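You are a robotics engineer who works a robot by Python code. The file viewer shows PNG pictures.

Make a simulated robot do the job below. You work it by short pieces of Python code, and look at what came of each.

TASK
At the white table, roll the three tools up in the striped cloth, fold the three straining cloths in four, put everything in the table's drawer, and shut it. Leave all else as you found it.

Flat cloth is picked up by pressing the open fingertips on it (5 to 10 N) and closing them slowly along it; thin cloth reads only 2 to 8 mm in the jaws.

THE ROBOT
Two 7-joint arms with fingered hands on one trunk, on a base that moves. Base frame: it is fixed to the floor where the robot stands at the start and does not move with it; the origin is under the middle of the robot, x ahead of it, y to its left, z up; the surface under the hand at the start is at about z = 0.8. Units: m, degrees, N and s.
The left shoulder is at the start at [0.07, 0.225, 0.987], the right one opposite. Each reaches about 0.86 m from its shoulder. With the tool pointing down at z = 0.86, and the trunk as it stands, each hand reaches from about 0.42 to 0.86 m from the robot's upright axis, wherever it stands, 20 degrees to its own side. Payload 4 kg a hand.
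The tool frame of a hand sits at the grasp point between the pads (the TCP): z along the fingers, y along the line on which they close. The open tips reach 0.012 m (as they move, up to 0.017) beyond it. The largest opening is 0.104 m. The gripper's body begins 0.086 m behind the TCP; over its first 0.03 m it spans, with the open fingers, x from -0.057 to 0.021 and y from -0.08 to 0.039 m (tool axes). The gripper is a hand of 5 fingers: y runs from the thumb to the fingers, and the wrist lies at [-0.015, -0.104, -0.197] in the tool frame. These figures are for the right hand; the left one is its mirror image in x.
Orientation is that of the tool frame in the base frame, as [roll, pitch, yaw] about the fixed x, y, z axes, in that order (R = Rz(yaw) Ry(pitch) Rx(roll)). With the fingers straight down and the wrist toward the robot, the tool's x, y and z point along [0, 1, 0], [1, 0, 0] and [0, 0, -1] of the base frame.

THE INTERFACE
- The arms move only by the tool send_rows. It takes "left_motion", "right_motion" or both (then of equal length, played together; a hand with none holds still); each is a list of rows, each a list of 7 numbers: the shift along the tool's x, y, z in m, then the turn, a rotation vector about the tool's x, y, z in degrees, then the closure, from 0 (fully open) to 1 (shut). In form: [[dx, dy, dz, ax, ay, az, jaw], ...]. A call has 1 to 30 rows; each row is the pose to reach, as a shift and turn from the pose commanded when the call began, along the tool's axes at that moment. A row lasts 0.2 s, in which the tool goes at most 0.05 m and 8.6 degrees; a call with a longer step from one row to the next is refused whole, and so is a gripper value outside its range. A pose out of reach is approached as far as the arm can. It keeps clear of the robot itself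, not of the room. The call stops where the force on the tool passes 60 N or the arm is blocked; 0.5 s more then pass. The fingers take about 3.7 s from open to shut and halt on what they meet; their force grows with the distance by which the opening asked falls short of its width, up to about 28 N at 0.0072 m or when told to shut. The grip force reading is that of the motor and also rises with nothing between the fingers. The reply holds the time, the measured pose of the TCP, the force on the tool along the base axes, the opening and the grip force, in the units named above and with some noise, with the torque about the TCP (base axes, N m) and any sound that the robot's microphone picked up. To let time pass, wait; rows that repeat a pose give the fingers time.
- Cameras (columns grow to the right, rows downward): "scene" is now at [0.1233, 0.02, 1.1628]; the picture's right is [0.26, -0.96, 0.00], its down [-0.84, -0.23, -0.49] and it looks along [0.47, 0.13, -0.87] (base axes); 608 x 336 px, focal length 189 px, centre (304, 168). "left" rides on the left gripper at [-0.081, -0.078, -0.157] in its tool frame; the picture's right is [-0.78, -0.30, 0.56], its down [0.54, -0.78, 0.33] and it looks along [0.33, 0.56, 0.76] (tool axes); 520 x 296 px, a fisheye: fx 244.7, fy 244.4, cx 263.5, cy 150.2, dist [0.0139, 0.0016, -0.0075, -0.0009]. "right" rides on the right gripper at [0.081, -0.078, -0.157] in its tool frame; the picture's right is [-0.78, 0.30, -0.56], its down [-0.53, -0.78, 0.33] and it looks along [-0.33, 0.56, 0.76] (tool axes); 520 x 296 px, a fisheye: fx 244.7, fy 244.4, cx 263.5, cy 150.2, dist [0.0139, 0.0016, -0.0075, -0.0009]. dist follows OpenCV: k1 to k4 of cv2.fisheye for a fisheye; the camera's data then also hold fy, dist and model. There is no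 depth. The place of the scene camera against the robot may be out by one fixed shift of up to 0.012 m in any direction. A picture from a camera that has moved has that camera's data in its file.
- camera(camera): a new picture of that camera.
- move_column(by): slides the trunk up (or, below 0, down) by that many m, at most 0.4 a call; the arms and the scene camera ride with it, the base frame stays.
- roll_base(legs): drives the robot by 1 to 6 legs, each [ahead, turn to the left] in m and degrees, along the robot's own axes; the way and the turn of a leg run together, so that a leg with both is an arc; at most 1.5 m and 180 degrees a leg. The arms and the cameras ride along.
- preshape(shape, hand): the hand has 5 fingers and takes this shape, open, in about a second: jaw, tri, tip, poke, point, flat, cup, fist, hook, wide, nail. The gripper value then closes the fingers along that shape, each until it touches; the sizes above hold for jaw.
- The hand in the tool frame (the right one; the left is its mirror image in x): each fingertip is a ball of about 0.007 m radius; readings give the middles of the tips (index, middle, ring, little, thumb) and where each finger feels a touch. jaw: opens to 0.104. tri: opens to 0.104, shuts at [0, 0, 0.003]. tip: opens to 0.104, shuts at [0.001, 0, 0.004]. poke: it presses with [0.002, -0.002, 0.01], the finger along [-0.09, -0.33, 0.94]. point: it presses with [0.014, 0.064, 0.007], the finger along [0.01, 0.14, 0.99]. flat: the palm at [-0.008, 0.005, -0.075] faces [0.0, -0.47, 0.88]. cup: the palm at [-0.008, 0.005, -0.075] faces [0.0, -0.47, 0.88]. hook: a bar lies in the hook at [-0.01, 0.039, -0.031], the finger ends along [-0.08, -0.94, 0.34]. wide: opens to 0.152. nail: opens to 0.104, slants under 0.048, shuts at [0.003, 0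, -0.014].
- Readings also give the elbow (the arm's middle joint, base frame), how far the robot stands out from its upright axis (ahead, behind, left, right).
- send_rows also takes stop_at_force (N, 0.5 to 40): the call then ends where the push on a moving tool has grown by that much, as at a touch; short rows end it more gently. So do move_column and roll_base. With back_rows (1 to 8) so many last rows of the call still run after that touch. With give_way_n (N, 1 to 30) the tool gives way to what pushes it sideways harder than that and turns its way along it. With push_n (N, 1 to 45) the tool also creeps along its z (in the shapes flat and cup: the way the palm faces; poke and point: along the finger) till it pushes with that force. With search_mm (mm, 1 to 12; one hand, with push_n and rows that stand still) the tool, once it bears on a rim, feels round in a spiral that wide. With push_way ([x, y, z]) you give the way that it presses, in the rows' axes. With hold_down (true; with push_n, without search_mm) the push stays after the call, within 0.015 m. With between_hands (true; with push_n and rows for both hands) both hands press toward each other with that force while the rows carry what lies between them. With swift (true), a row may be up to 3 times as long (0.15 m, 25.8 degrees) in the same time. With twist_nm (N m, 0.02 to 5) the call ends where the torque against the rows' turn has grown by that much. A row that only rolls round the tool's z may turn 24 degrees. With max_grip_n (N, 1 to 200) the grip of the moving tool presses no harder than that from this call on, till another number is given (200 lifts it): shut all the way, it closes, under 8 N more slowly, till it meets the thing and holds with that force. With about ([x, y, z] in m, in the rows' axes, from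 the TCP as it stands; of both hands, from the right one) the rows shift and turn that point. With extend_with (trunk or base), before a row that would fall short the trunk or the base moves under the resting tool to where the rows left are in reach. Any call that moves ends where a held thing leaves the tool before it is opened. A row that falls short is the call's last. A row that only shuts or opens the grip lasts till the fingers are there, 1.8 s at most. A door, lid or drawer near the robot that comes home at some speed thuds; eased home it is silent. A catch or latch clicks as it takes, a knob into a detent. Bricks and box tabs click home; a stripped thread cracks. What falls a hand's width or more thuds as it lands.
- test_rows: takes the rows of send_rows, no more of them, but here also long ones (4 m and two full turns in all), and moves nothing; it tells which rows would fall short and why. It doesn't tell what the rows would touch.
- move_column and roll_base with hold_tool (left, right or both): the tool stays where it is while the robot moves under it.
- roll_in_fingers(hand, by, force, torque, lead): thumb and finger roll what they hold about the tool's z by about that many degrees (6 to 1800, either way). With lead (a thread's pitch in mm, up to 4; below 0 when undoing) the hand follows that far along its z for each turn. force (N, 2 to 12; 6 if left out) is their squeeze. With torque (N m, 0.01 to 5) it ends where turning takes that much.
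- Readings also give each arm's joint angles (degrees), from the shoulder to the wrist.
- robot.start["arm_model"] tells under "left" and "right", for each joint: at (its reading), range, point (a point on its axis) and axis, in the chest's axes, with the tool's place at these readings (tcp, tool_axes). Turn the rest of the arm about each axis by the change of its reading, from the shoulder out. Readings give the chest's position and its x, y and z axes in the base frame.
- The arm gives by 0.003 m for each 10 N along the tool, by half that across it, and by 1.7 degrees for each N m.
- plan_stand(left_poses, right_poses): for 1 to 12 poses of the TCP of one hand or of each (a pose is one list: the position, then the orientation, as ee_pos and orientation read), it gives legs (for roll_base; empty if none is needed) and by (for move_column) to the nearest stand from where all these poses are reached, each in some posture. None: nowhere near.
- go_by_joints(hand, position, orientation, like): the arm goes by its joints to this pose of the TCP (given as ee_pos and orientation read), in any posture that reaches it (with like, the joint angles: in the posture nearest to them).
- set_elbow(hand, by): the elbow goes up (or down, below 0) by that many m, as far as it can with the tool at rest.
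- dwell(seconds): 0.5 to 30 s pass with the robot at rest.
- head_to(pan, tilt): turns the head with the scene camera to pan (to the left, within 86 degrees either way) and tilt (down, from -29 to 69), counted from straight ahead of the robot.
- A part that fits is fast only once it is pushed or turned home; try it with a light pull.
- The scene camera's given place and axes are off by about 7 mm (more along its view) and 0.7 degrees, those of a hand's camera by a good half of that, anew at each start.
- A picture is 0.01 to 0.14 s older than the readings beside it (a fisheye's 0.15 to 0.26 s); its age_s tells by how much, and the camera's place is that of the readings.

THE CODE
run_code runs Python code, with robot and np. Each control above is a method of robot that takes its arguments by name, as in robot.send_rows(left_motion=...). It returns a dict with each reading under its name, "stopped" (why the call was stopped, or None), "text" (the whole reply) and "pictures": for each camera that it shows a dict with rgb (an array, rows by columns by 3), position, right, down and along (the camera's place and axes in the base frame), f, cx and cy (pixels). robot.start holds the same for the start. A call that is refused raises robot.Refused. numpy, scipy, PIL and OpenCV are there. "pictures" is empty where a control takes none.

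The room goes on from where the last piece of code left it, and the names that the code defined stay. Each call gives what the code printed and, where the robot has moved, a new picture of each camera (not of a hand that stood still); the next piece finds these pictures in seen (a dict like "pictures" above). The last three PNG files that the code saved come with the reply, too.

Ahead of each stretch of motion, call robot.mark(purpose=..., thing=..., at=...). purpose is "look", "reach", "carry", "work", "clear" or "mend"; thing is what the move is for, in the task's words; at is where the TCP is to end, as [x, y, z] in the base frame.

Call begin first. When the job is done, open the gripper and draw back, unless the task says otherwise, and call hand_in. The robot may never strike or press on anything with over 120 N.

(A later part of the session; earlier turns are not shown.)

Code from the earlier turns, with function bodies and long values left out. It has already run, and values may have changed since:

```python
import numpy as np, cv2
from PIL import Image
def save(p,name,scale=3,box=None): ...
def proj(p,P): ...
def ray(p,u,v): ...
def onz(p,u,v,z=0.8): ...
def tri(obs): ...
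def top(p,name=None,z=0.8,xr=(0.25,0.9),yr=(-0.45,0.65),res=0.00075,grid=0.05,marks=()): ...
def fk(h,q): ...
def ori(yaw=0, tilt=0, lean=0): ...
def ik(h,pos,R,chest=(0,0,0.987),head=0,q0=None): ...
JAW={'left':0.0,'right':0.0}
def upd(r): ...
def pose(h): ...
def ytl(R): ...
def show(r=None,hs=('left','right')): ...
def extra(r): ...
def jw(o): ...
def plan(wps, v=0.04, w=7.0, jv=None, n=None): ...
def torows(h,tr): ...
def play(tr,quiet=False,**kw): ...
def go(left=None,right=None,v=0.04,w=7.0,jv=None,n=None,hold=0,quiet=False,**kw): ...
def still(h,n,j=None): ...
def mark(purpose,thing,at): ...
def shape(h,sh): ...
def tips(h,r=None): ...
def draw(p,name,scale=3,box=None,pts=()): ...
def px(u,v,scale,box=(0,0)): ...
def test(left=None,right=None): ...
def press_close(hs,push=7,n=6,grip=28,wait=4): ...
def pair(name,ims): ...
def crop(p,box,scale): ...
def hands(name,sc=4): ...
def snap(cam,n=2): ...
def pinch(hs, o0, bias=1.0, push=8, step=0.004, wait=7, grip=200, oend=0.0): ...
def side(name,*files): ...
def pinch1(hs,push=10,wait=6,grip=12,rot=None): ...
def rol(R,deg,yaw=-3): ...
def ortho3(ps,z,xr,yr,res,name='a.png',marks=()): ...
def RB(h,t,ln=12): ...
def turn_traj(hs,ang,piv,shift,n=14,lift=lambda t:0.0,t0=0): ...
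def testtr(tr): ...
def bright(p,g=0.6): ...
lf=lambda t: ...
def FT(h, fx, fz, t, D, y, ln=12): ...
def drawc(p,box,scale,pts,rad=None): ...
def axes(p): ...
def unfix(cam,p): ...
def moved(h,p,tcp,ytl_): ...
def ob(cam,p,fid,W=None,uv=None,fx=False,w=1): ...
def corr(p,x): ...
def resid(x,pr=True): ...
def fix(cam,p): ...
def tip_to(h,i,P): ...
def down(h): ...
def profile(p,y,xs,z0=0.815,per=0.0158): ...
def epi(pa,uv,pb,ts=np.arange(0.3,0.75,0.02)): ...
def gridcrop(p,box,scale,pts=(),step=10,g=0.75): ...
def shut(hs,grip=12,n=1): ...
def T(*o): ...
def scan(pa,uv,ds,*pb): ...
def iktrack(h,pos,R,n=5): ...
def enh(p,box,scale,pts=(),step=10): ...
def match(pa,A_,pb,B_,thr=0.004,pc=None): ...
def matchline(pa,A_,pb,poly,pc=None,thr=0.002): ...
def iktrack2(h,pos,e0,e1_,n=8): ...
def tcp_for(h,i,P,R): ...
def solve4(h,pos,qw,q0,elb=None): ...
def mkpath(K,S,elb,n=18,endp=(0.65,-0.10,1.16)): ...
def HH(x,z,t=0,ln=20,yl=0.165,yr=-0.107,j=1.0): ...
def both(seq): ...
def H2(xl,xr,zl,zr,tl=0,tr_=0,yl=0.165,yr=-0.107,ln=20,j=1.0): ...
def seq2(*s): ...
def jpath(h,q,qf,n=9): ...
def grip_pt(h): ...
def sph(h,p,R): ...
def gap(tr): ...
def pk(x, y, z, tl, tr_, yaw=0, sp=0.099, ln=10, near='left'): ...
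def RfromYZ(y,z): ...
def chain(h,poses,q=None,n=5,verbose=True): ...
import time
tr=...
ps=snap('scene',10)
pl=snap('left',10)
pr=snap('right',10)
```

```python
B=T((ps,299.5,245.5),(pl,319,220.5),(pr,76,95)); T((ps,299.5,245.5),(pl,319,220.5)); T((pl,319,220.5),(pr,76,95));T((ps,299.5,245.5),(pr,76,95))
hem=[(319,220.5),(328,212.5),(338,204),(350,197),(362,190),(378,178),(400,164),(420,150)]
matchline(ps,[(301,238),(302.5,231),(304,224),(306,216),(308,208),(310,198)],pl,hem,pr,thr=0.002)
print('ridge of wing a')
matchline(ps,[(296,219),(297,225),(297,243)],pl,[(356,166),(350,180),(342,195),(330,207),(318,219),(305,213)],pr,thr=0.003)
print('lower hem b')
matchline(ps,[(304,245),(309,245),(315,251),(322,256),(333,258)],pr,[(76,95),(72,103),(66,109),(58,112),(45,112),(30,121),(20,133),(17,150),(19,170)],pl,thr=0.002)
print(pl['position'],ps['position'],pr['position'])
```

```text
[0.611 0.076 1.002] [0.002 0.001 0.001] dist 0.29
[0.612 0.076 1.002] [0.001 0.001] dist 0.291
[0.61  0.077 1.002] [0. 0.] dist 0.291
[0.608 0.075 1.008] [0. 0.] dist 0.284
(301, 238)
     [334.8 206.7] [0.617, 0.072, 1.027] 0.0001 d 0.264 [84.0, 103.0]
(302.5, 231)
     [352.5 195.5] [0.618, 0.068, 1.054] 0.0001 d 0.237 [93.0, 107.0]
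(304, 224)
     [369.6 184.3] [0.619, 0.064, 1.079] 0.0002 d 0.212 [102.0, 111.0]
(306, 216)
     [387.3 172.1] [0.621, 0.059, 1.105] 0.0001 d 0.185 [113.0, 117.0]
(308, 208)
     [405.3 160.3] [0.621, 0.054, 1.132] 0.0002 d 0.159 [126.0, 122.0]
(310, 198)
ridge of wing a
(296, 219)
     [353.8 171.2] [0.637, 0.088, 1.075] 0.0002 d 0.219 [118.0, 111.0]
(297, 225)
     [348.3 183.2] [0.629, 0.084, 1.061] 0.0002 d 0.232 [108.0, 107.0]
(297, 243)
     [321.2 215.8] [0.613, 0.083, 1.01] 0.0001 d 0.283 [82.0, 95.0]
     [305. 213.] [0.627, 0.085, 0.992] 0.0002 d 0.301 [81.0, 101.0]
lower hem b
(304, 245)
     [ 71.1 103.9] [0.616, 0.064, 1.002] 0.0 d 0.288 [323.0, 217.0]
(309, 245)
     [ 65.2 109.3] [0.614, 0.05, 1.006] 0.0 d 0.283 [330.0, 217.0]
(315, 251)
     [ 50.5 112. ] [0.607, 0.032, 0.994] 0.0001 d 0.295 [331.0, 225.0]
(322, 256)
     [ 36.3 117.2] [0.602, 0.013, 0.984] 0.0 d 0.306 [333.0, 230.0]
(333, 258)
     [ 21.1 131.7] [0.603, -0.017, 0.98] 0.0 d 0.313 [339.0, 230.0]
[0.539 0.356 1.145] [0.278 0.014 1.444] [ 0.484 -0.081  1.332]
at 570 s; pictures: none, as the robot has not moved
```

```python
for yw in (30,40,50):
    Rb=ori(yw,0,-103)
    a1=tcp_for('left',0,(0.606,0.092,1.062),Rb); a2=tcp_for('left',0,(0.626,0.056,1.06),Rb); a3=tcp_for('left',0,(0.623,0.061,1.018),Rb)
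    L=[(a1,Rb),(a2,Rb),(a3,Rb)]
    chain('left',L); test(left=L)
for yy in (0.06,0.07,0.08):
  for xx in (0.625,0.63,0.635): print(yy,xx,proj(pl,(xx,yy,1.06)).round(),end=' | ')
  print()
```

```text
[0.585 0.084 1.062] [  30.    0. -103.] [-11.  26. -23. 131. 143.  16. -28.] 0.0 0.0 elbow [0.15 0.36 0.92] wrist [0.4 0.2 1. ]
[0.605 0.048 1.06 ] [  30.    0. -103.] [ -5.  21. -28. 127. 142.  19. -31.] 0.0 0.0 elbow [0.18 0.34 0.9 ] wrist [0.42 0.16 1.  ]
[0.602 0.053 1.018] [  30.    0. -103.] [-11.  16. -23. 121. 137.   7. -30.] 0.0 0.0 elbow [0.15 0.31 0.9 ] wrist [0.42 0.16 0.96]
  every row is in reach
[0.587 0.08  1.062] [  40.    0. -103.] [-14.  16. -24. 132. 130.  22. -29.] 0.0 0.0 elbow [0.13 0.31 0.9 ] wrist [0.39 0.16 1.  ]
[0.607 0.044 1.06 ] [  40.    0. -103.] [ -9.  10. -29. 127. 128.  24. -31.] 0.0 0.0 elbow [0.16 0.28 0.89] wrist [0.41 0.12 1.  ]
[0.604 0.049 1.018] [  40.    0. -103.] [-16.   3. -22. 122. 119.  10. -26.] 0.0 0.0 elbow [0.12 0.24 0.89] wrist [0.4  0.13 0.96]
  every row is in reach
[0.589 0.077 1.062] [  50.    0. -103.] [-15.   8. -29. 131. 113.  30. -23.] 0.0 0.0 elbow [0.12 0.26 0.89] wrist [0.38 0.12 1.  ]
[0.609 0.041 1.06 ] [  50.    0. -103.] [-10.   3. -32. 125. 110.  30. -24.] 0.0 0.0 elbow [0.15 0.23 0.89] wrist [0.4  0.08 1.  ]
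[0.606 0.046 1.018] [  50.    0. -103.] [-14.   4. -30. 120.  96.  27.  -8.] 0.0 0.0 elbow [0.13 0.24 0.89] wrist [0.39 0.09 0.96]
  every row is in reach
0.06 0.625 [356. 189.] | 0.06 0.63 [355. 186.] | 0.06 0.635 [353. 182.] | 
0.07 0.625 [353. 188.] | 0.07 0.63 [352. 185.] | 0.07 0.635 [350. 181.] | 
0.08 0.625 [350. 187.] | 0.08 0.63 [348. 184.] | 0.08 0.635 [347. 180.] |
at 570 s; pictures: scene
```

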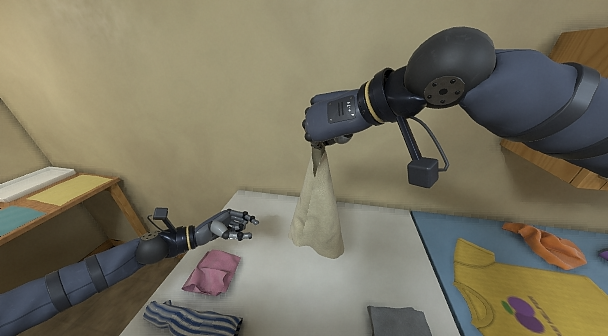

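```python
Rb=ori(40,0,-103)
idx=lambda P: tcp_for('left',0,P,Rb)
mark('reach','beige straining cloth',idx((0.623,0.061,1.018)))
tr=plan({'left':[(idx((0.600,0.125,1.06)),Rb,jw(0.03))]},0.025,7.0)
testtr(tr); play(tr,quiet=True)
ps=snap('scene',6); pl=snap('left',8); pr=snap('right',6)
tp=tips('left')
pts=[B,(0.617,0.072,1.027),(0.618,0.068,1.054),(0.619,0.064,1.079),tp[0],tp[4]]
Image.fromarray(enh(pl,(225,90,420,260),6,pts=pts)).save('b.png')
Image.fromarray(enh(ps,(255,195,350,275),10,pts=pts)).save('a.png'); show()
```

```text
every row is in reach
t 571.8 stopped None
  left [0.582, 0.1136, 1.0599] ytl [  40.5    0.2 -102.9] F [1.3, 0.8, 3.7] open 0.0304 grip 0.1 q [-15, 24, -22, 134, 126, 24, -17]
  right [0.6397, 0.0299, 1.2897] ytl [100.   -0.1 -50.1] F [-0.9, 1.0, -0.4] open 0.0 grip 11.4 q [110, 32, -75, 108, 87, -56, -31]
at 572 s; pictures: scene, left, b.png, a.png
```

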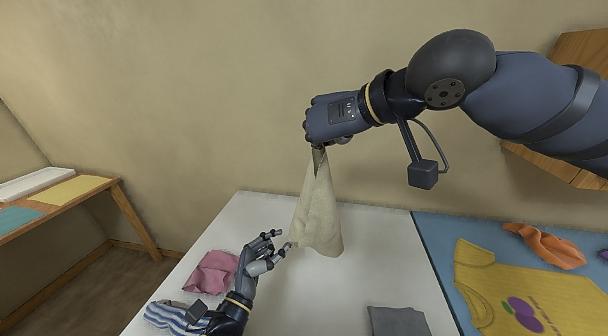

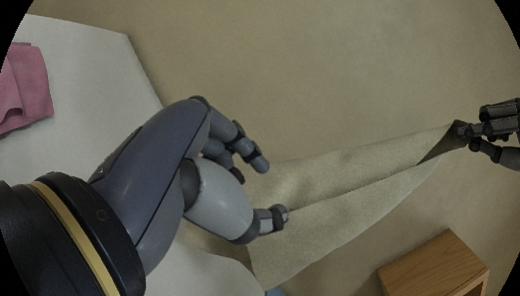

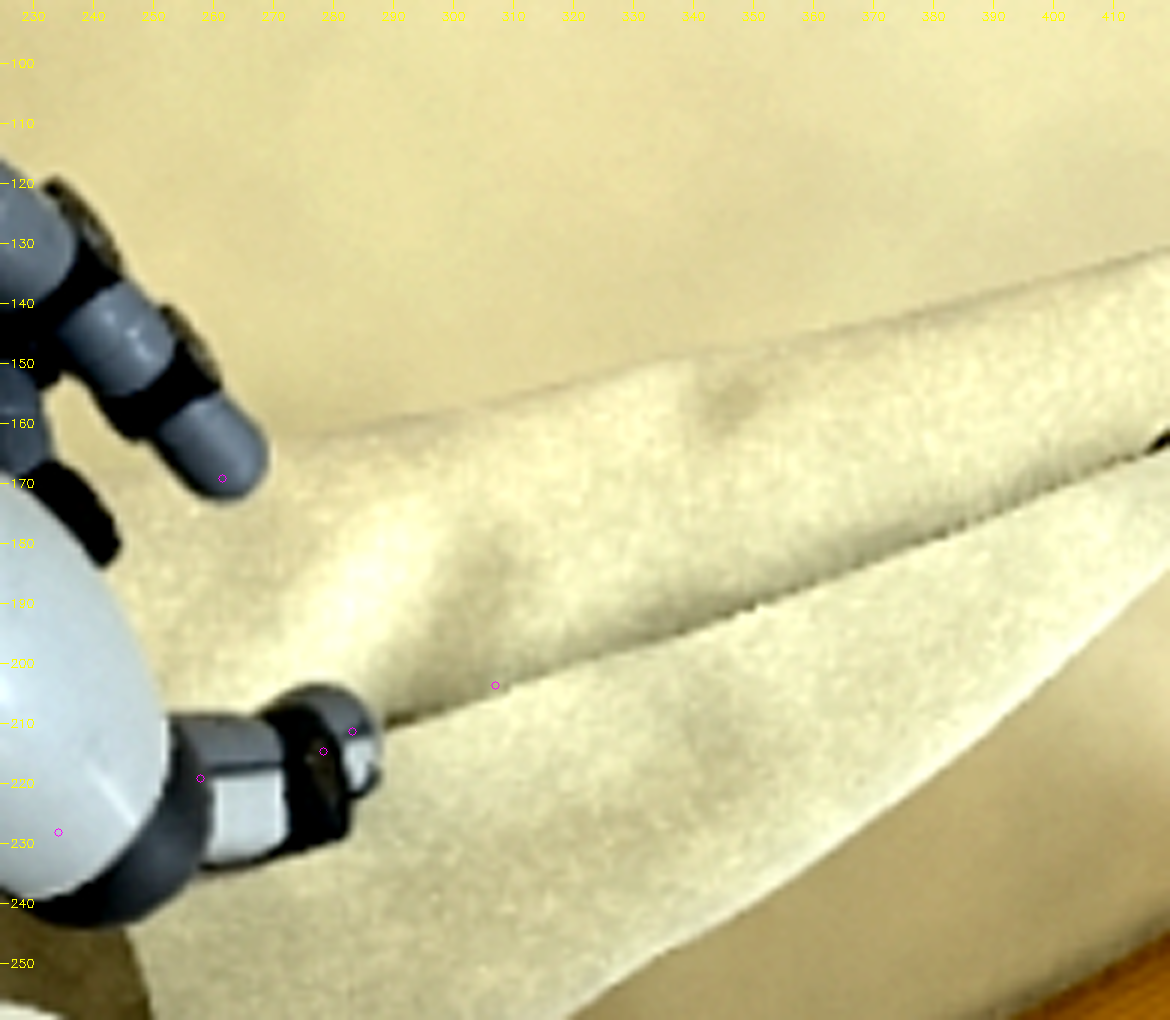

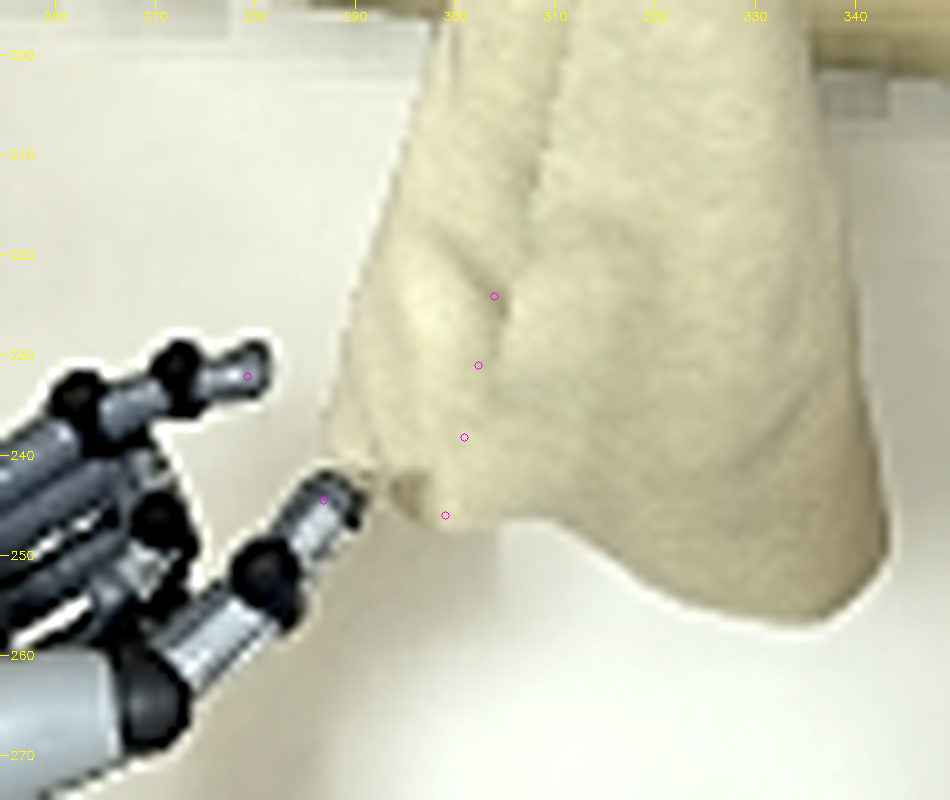

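```python
go(left=[(idx((0.616,0.090,1.066)),Rb,None),(idx((0.627,0.073,1.067)),Rb,None),(idx((0.629,0.050,1.064)),Rb,None)],v=0.012,quiet=True)
ps=snap('scene',6); pl=snap('left',8); pr=snap('right',6)
tp=tips('left')
pts=[tp[0],tp[4]]
Image.fromarray(enh(pl,(190,110,360,250),7,pts=pts)).save('b.png')
Image.fromarray(enh(ps,(265,190,360,270),10,pts=pts)).save('a.png'); Image.fromarray(enh(pr,(10,70,170,190),6,pts=pts)).save('c.png'); show()
```

```text
t 574.5 stopped None
  left [0.6091, 0.0378, 1.0635] ytl [  40.1    0.1 -102.9] F [3.8, 2.2, 7.2] open 0.0304 grip 0.1 q [-4, 15, -34, 127, 125, 30, -25]
  right [0.6397, 0.0297, 1.2898] ytl [100.   -0.1 -50.1] F [-0.9, 0.6, -0.5] open 0.0 grip 12.2 q [110, 32, -75, 108, 87, -56, -31]
at 576 s; pictures: scene, left, b.png, a.png, c.png
```

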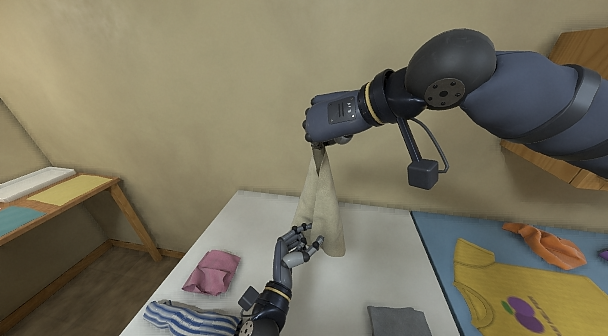

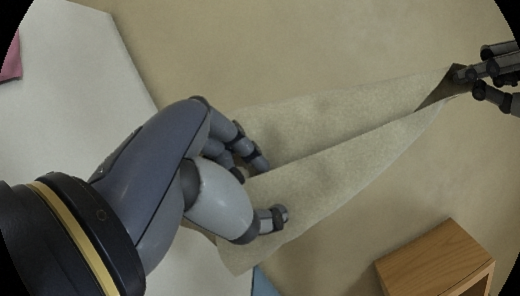

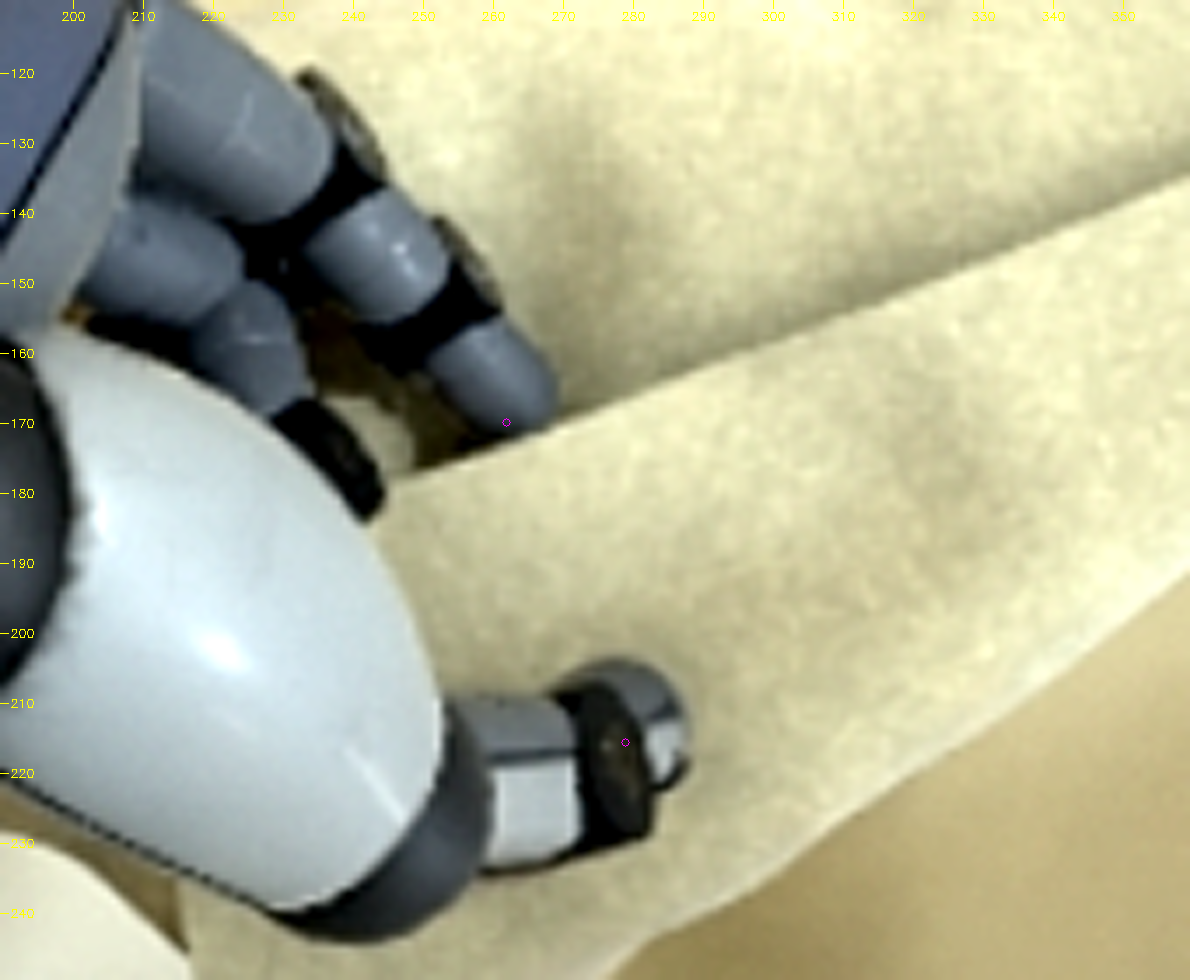

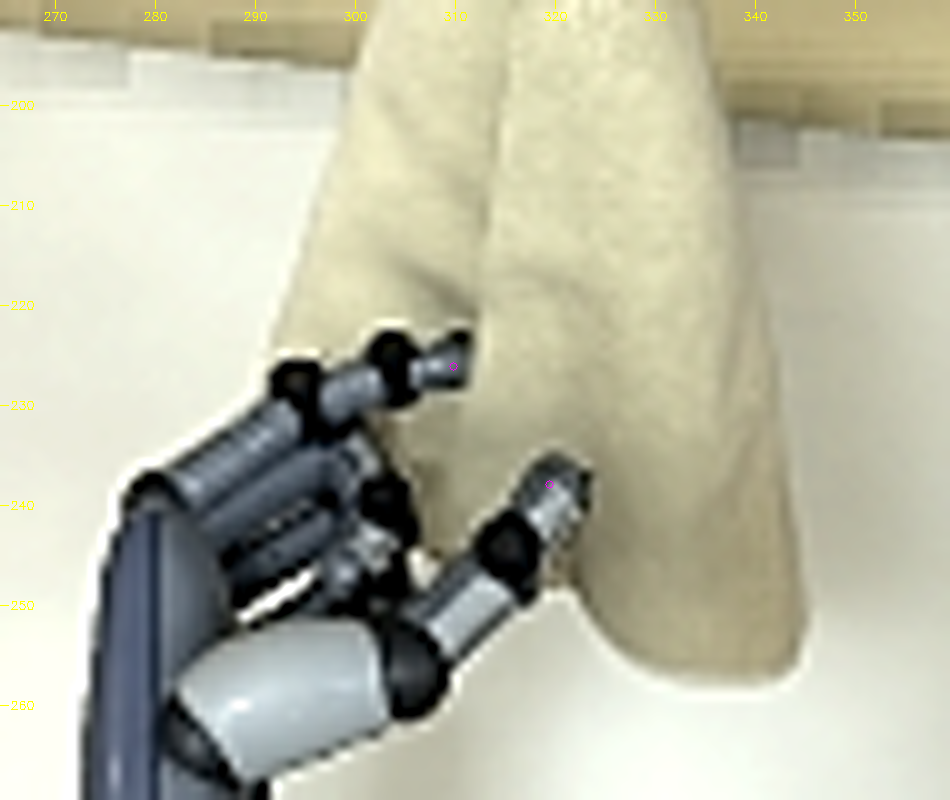

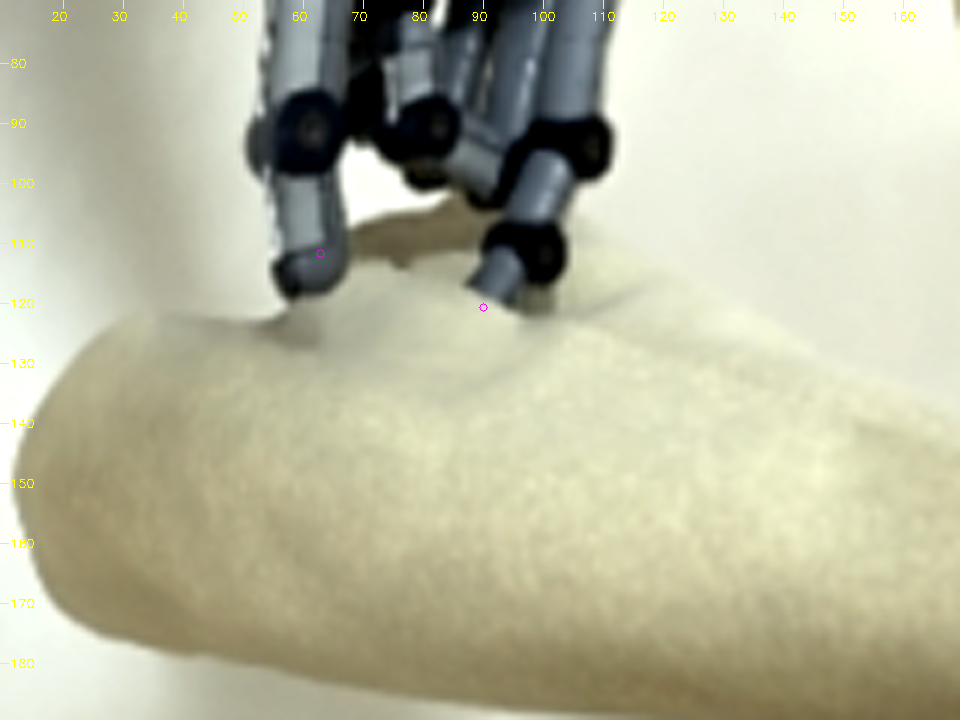

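```python
ps=snap('scene',6); pl=snap('left',6); pr=snap('right',6)
hem=[(244,178),(262,173),(280,165.5),(300,158),(330,146),(360,134)]
matchline(ps,[(310.5,232),(312,224),(312.7,216),(313.5,208)],pl,hem,pr,thr=0.002)
print(tp.round(3)); T((pl,261,165),(ps,310.5,225.5)); T((pl,279,213),(ps,320,238),(pr,61,114))
Image.fromarray(enh(pl,(190,110,360,280),6,pts=pts)).save('b.png')
Image.fromarray(enh(ps,(285,205,335,260),16,pts=pts,step=5)).save('a.png'); Image.fromarray(enh(pr,(40,90,130,150),12,pts=pts)).save('c.png')
```

```text
(310.5, 232)
     [244. 178.] [0.626, 0.049, 1.046] 0.0018 d 0.242 [82.0, 118.0]
(312, 224)
     [267.7 170.6] [0.633, 0.044, 1.067] 0.0001 d 0.221 [91.0, 127.0]
(312.7, 216)
     [301.6 157.4] [0.63, 0.043, 1.099] 0.0 d 0.189 [104.0, 130.0]
(313.5, 208)
     [333.2 144.7] [0.628, 0.041, 1.128] 0.0 d 0.16 [118.0, 133.0]
[[0.628 0.049 1.064]
 [0.578 0.069 1.045]
 [0.572 0.071 1.026]
 [0.569 0.073 1.015]
 [0.594 0.022 1.064]]
[0.633 0.05  1.063] [0.002 0.002] dist 0.225
[0.595 0.021 1.063] [0.002 0.001 0.002] dist 0.229
at 576 s; pictures: b.png, a.png, c.png
```

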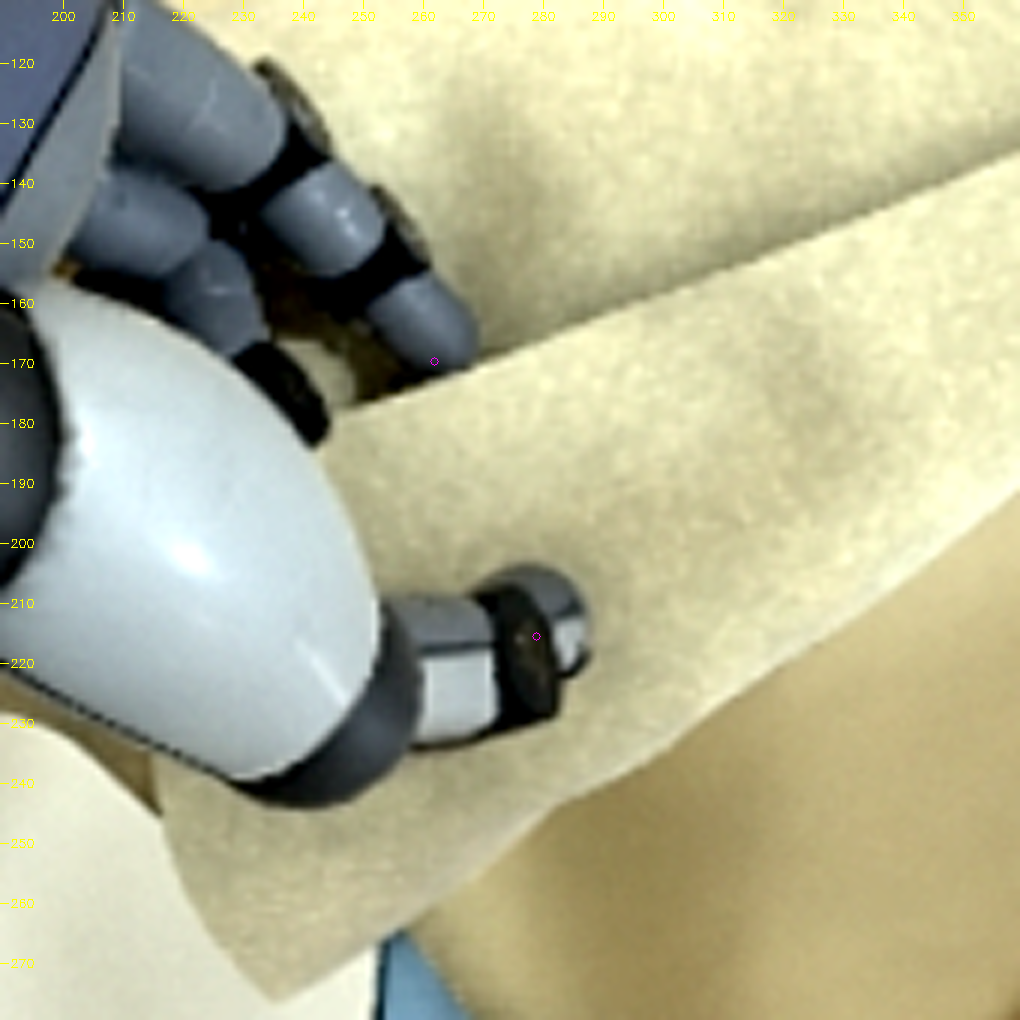

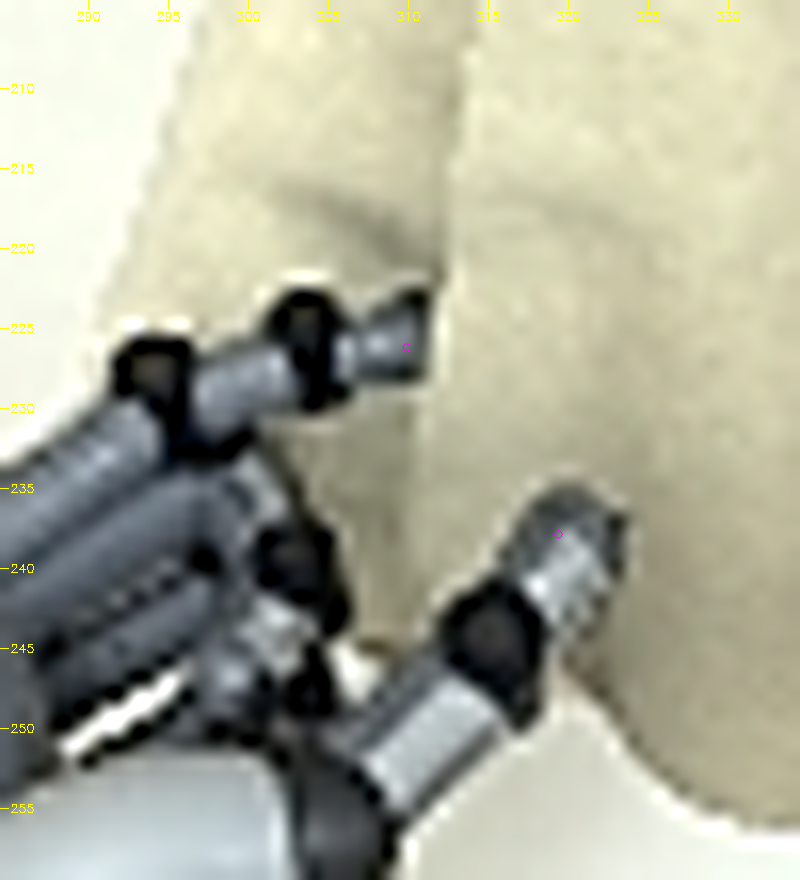

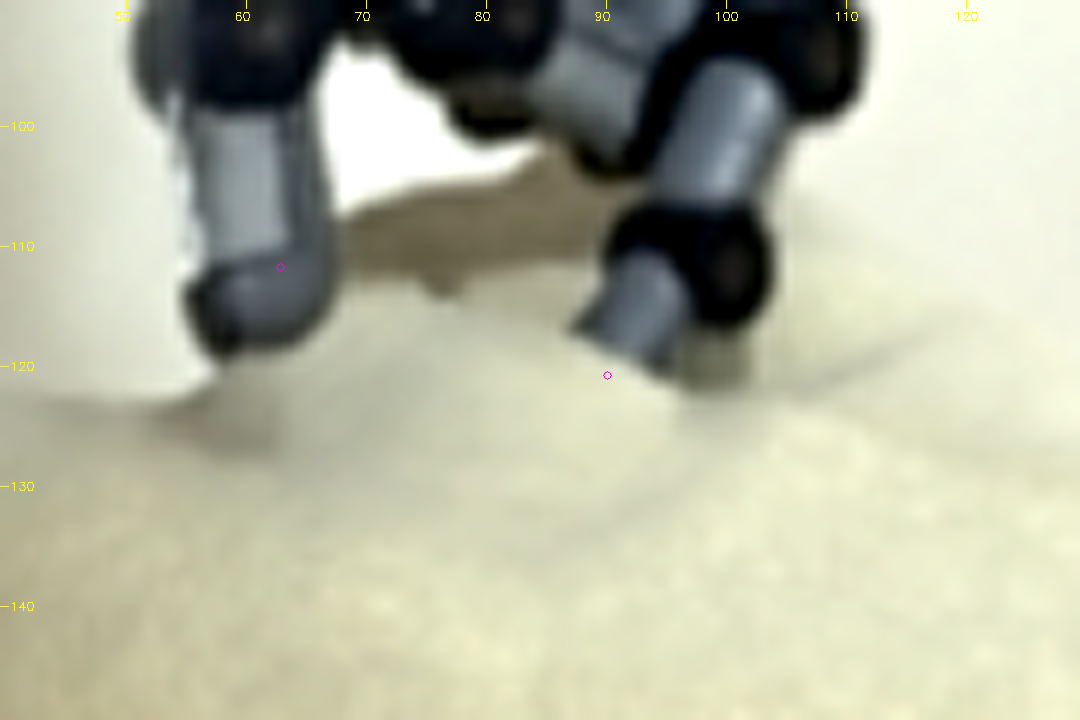

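```python
go(left=[(idx((0.641,0.040,1.080)),Rb,None),(idx((0.652,0.032,1.044)),Rb,None)],v=0.012,quiet=True)
time.sleep(1)
ps=snap('scene',6); pl=snap('left',8); pr=snap('right',6)
tp=tips('left'); pts=[tp[0],tp[4]]
Image.fromarray(enh(pl,(190,110,360,280),6,pts=pts)).save('b.png')
Image.fromarray(enh(ps,(285,200,360,265),13,pts=pts,step=5)).save('a.png'); Image.fromarray(enh(pr,(30,80,150,170),9,pts=pts)).save('c.png'); show()
```

```text
t 577.8 stopped None
  left [0.6333, 0.0204, 1.0434] ytl [  39.9   -0.3 -103.3] F [2.9, -0.5, 6.1] open 0.0304 grip 0.0 q [-1, 12, -35, 119, 117, 28, -17]
  right [0.6396, 0.0295, 1.2897] ytl [100.   -0.1 -50.1] F [-0.8, 0.8, -0.1] open 0.0 grip 11.7 q [110, 32, -75, 108, 87, -56, -31]
at 579 s; pictures: scene, left, b.png, a.png, c.png
```

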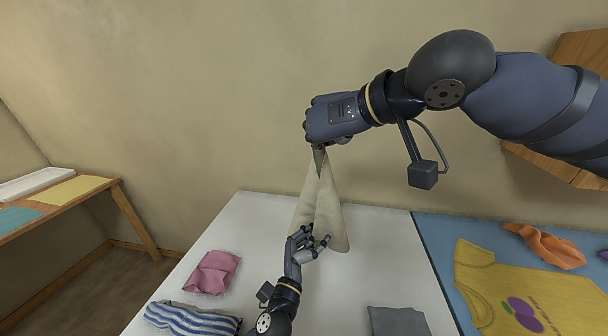

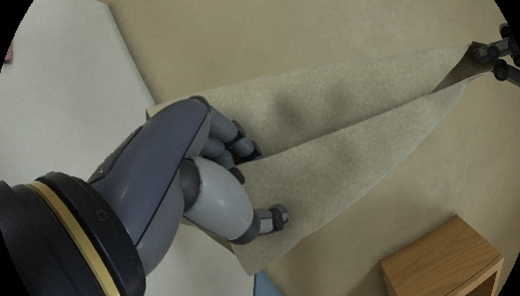

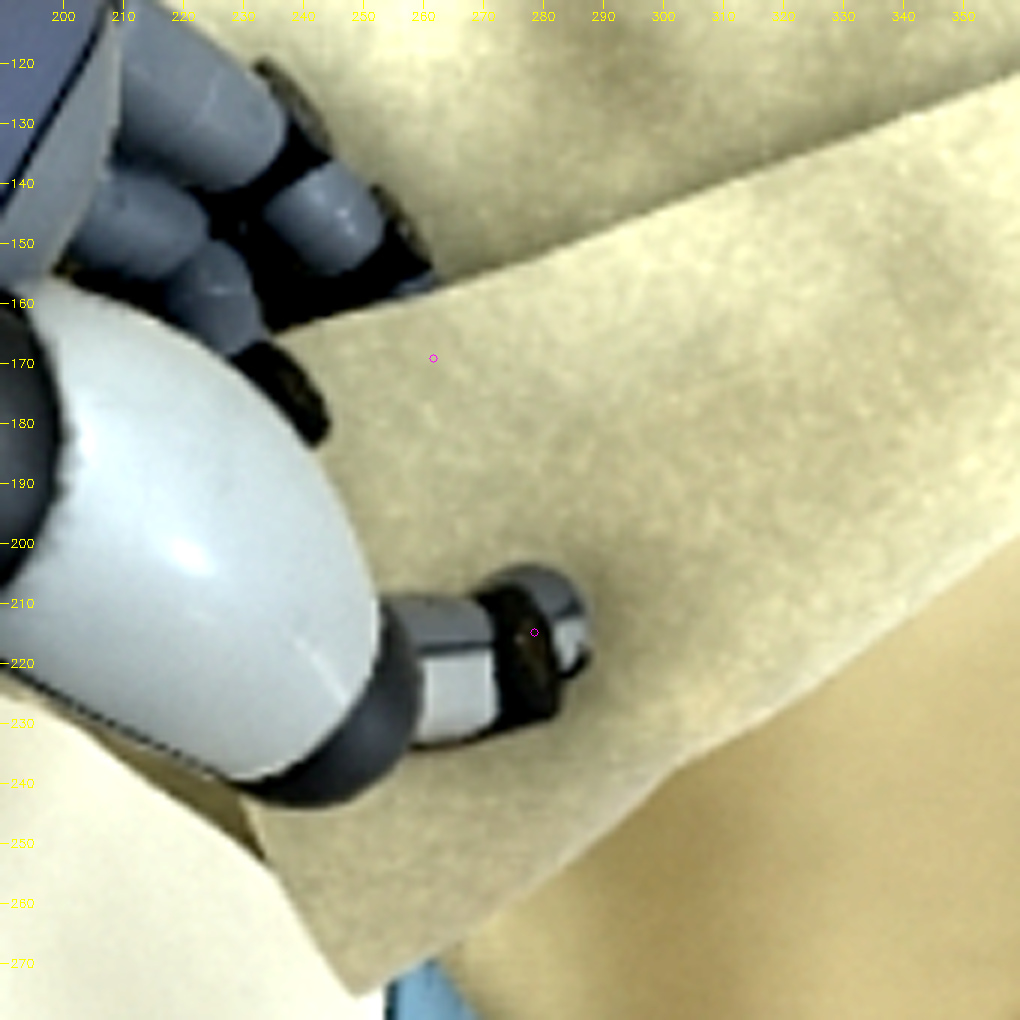

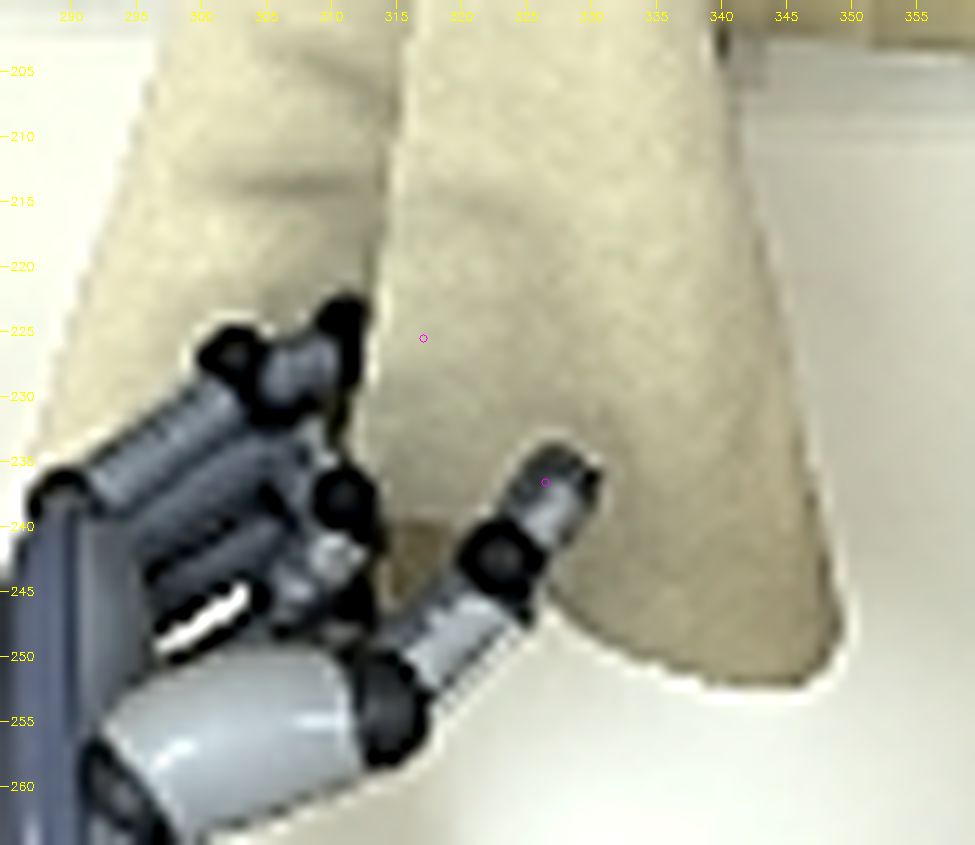

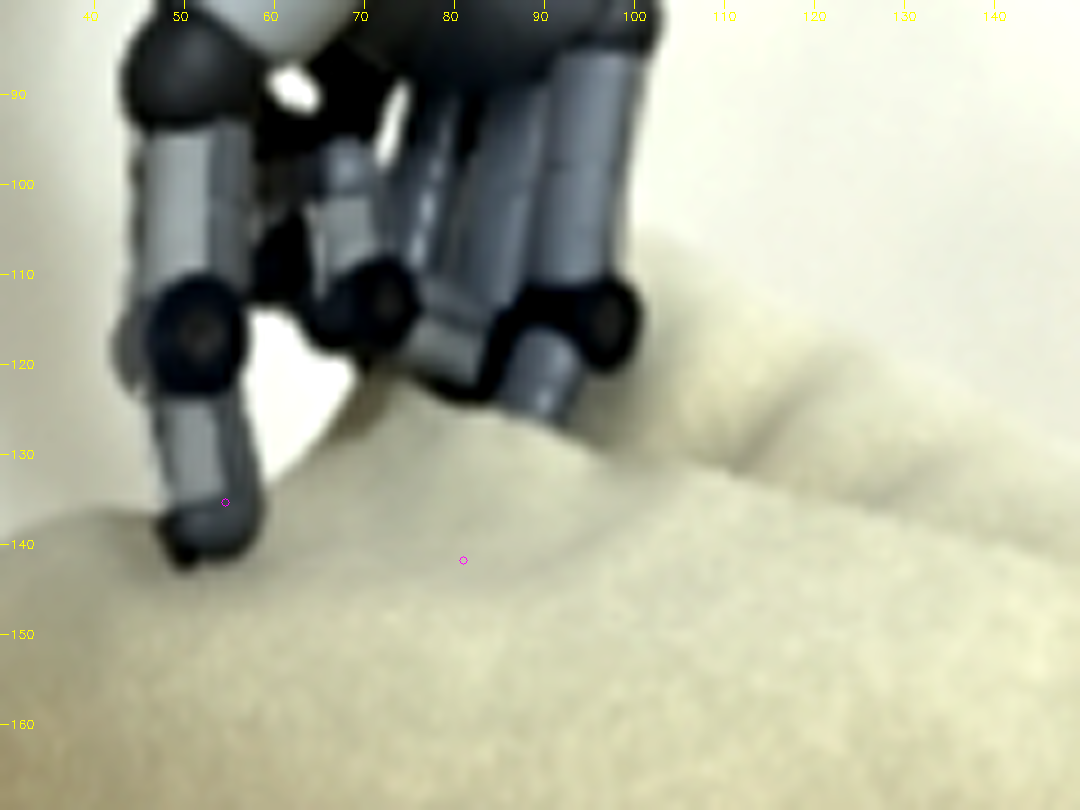

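```python
Bn=T((ps,310.5,239.5),(pr,73.5,121))
matchline(ps,[(316,239.5),(320,240),(328,247)],pr,[(73,121),(69,127),(62,136),(50,140),(42,136),(30,139)],pl,thr=0.003)
matchline(ps,[(311.5,232),(313,222)],pl,[(236,164),(260,158),(280,151),(300,144)],pr,thr=0.003)
zt=1.022
mark('reach','beige straining cloth',idx((0.653,0.031,zt)))
go(left=[(idx((0.653,0.031,zt)),Rb,None)],v=0.01,quiet=True)
time.sleep(1)
ps=snap('scene',6); pl=snap('left',8); pr=snap('right',6)
tp=tips('left'); pts=[tp[0],tp[4]]
Image.fromarray(enh(pl,(190,110,360,280),6,pts=pts)).save('b.png')
Image.fromarray(enh(ps,(285,200,360,265),13,pts=pts,step=5)).save('a.png'); Image.fromarray(enh(pr,(30,80,150,170),9,pts=pts)).save('c.png'); show()
```

```text
[0.637 0.05  1.007] [0.003 0.003] dist 0.281
(316, 239.5)
     [ 62. 136.] [0.657, 0.034, 0.981] 0.0002 d 0.307 [202.0, 195.0]
     [ 62. 136.] [0.657, 0.034, 0.981] 0.0002 d 0.307 [202.0, 195.0]
(320, 240)
     [ 56.9 137.7] [0.647, 0.021, 0.992] 0.0002 d 0.295 [217.0, 205.0]
(328, 247)
     [ 38.8 136.8] [0.624, -0.002, 0.995] 0.0001 d 0.294 [231.0, 238.0]
(311.5, 232)
     [236. 164.] [0.642, 0.048, 1.029] 0.0019 d 0.259 [80.0, 127.0]
(313, 222)
     [280. 151.] [0.642, 0.043, 1.066] 0.0 d 0.221 [92.0, 133.0]
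     [280. 151.] [0.642, 0.043, 1.066] 0.0 d 0.221 [92.0, 133.0]
t 579.7 stopped None
  left [0.634, 0.0198, 1.0223] ytl [  40.1    0.1 -103. ] F [3.7, 0.3, 5.7] open 0.0304 grip 0.0 q [-1, 13, -36, 116, 111, 28, -9]
  right [0.6399, 0.0299, 1.2895] ytl [100.   -0.1 -50.1] F [-0.9, -0.3, 0.7] open 0.0 grip 12.1 q [110, 32, -75, 108, 87, -56, -31]
at 580 s; pictures: scene, left, b.png, a.png, c.png
```

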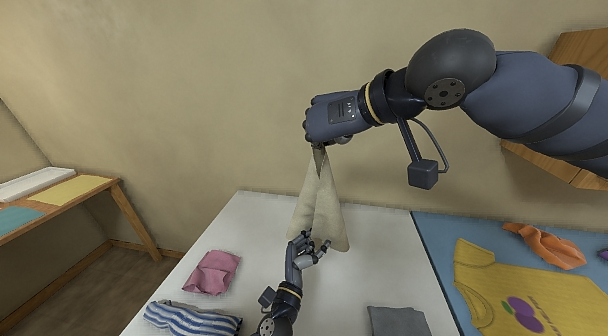

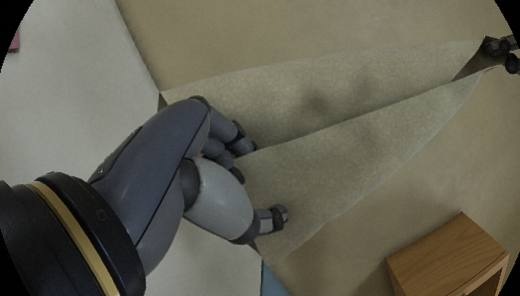

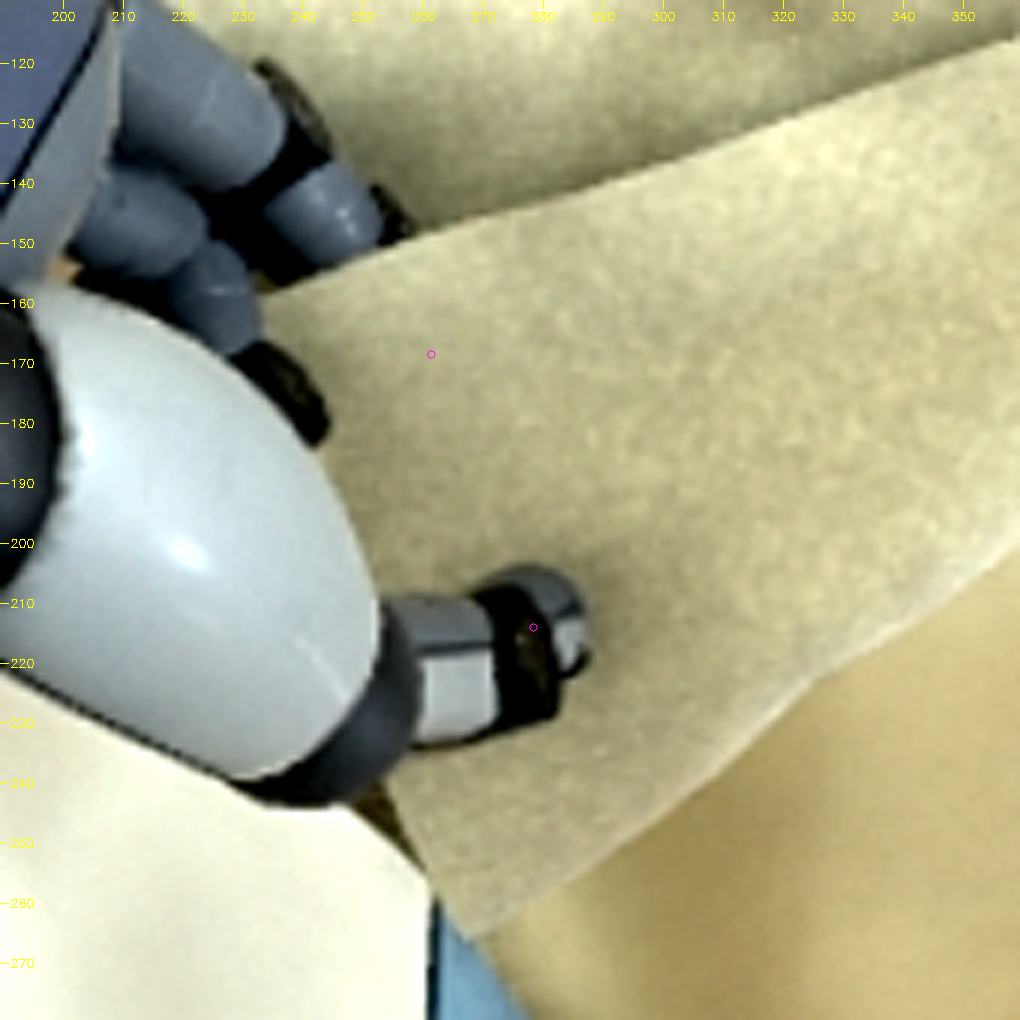

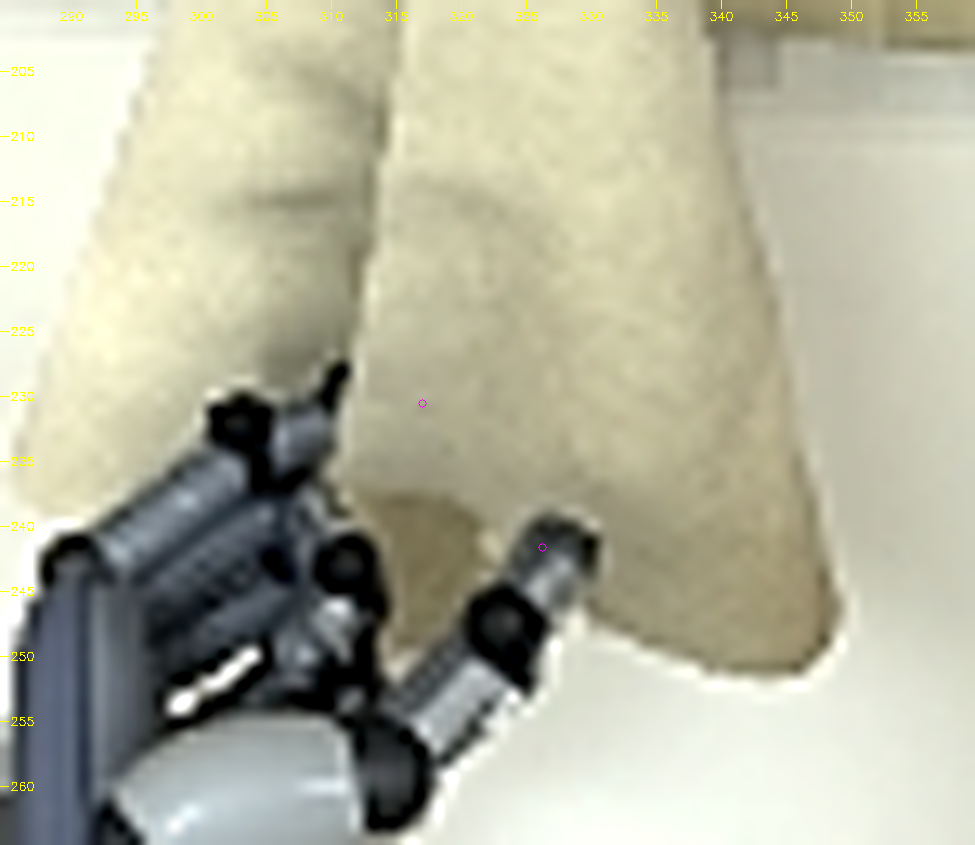

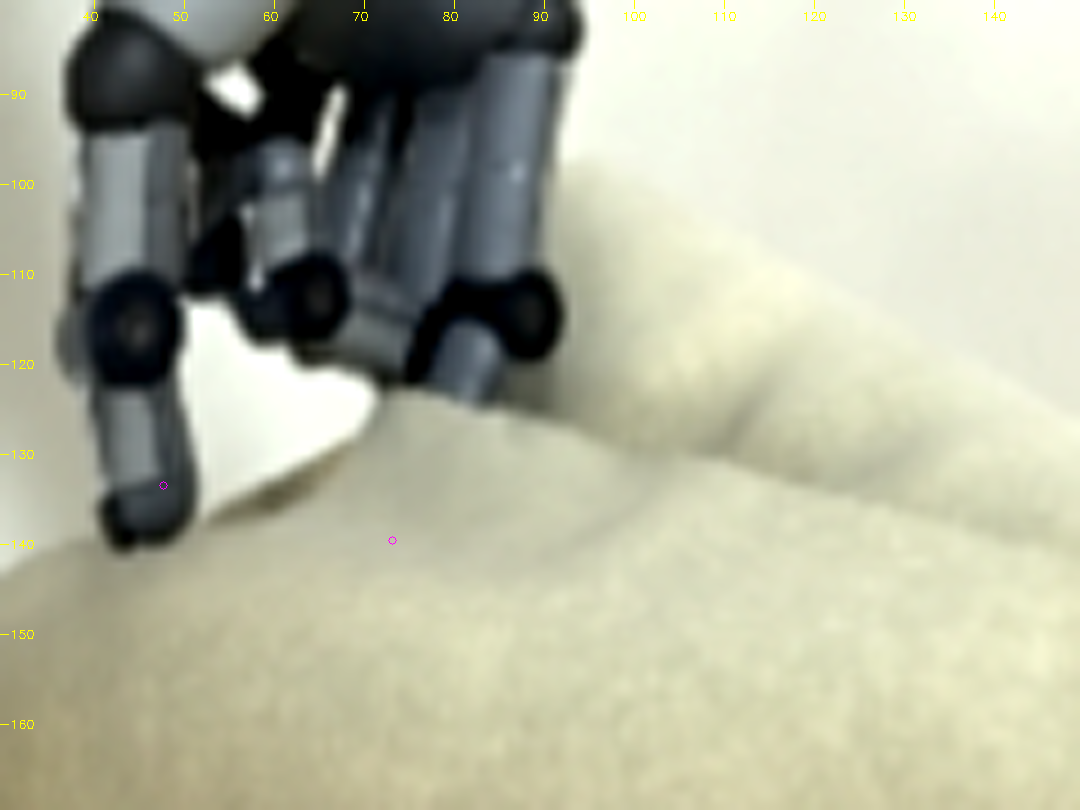

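```python
Rb2=ori(26,0,-103)
ip=np.array([0.650,0.037,1.019]); tg=ip-Rb2.apply([0,0.013,0.004])
go(left=[(tg,Rb2,jw(0.016))],v=0.008,w=5,quiet=True,max_grip_n=12)
shut(['left'],12,2); JAW['left']=1.0
ps=snap('scene',6); pl=snap('left',8); pr=snap('right',6)
tp=tips('left'); pts=[tp[0],tp[4]]
Image.fromarray(enh(pl,(190,110,360,280),6,pts=pts)).save('b.png')
Image.fromarray(enh(ps,(285,200,360,265),13,pts=pts,step=5)).save('a.png'); Image.fromarray(enh(pr,(30,80,150,170),9,pts=pts)).save('c.png')
print(np.linalg.norm(grip_pt('left')-grip_pt('right')))
```

```text
t 582.3 stopped None
  left [0.6363, 0.0344, 1.0183] ytl [  25.8    0.1 -103.1] F [2.8, -1.9, 4.8] open 0.0073 grip 11.7 q [2, 24, -33, 115, 119, 13, -2]
   > left joints allow a turn about the tool's z of: [0.0, -190.0]
left [-0.005  0.005  0.002] [-0.002 -0.009  0.002] 0.0143
0.2677109171466419
at 584 s; pictures: scene, left, b.png, a.png, c.png
```

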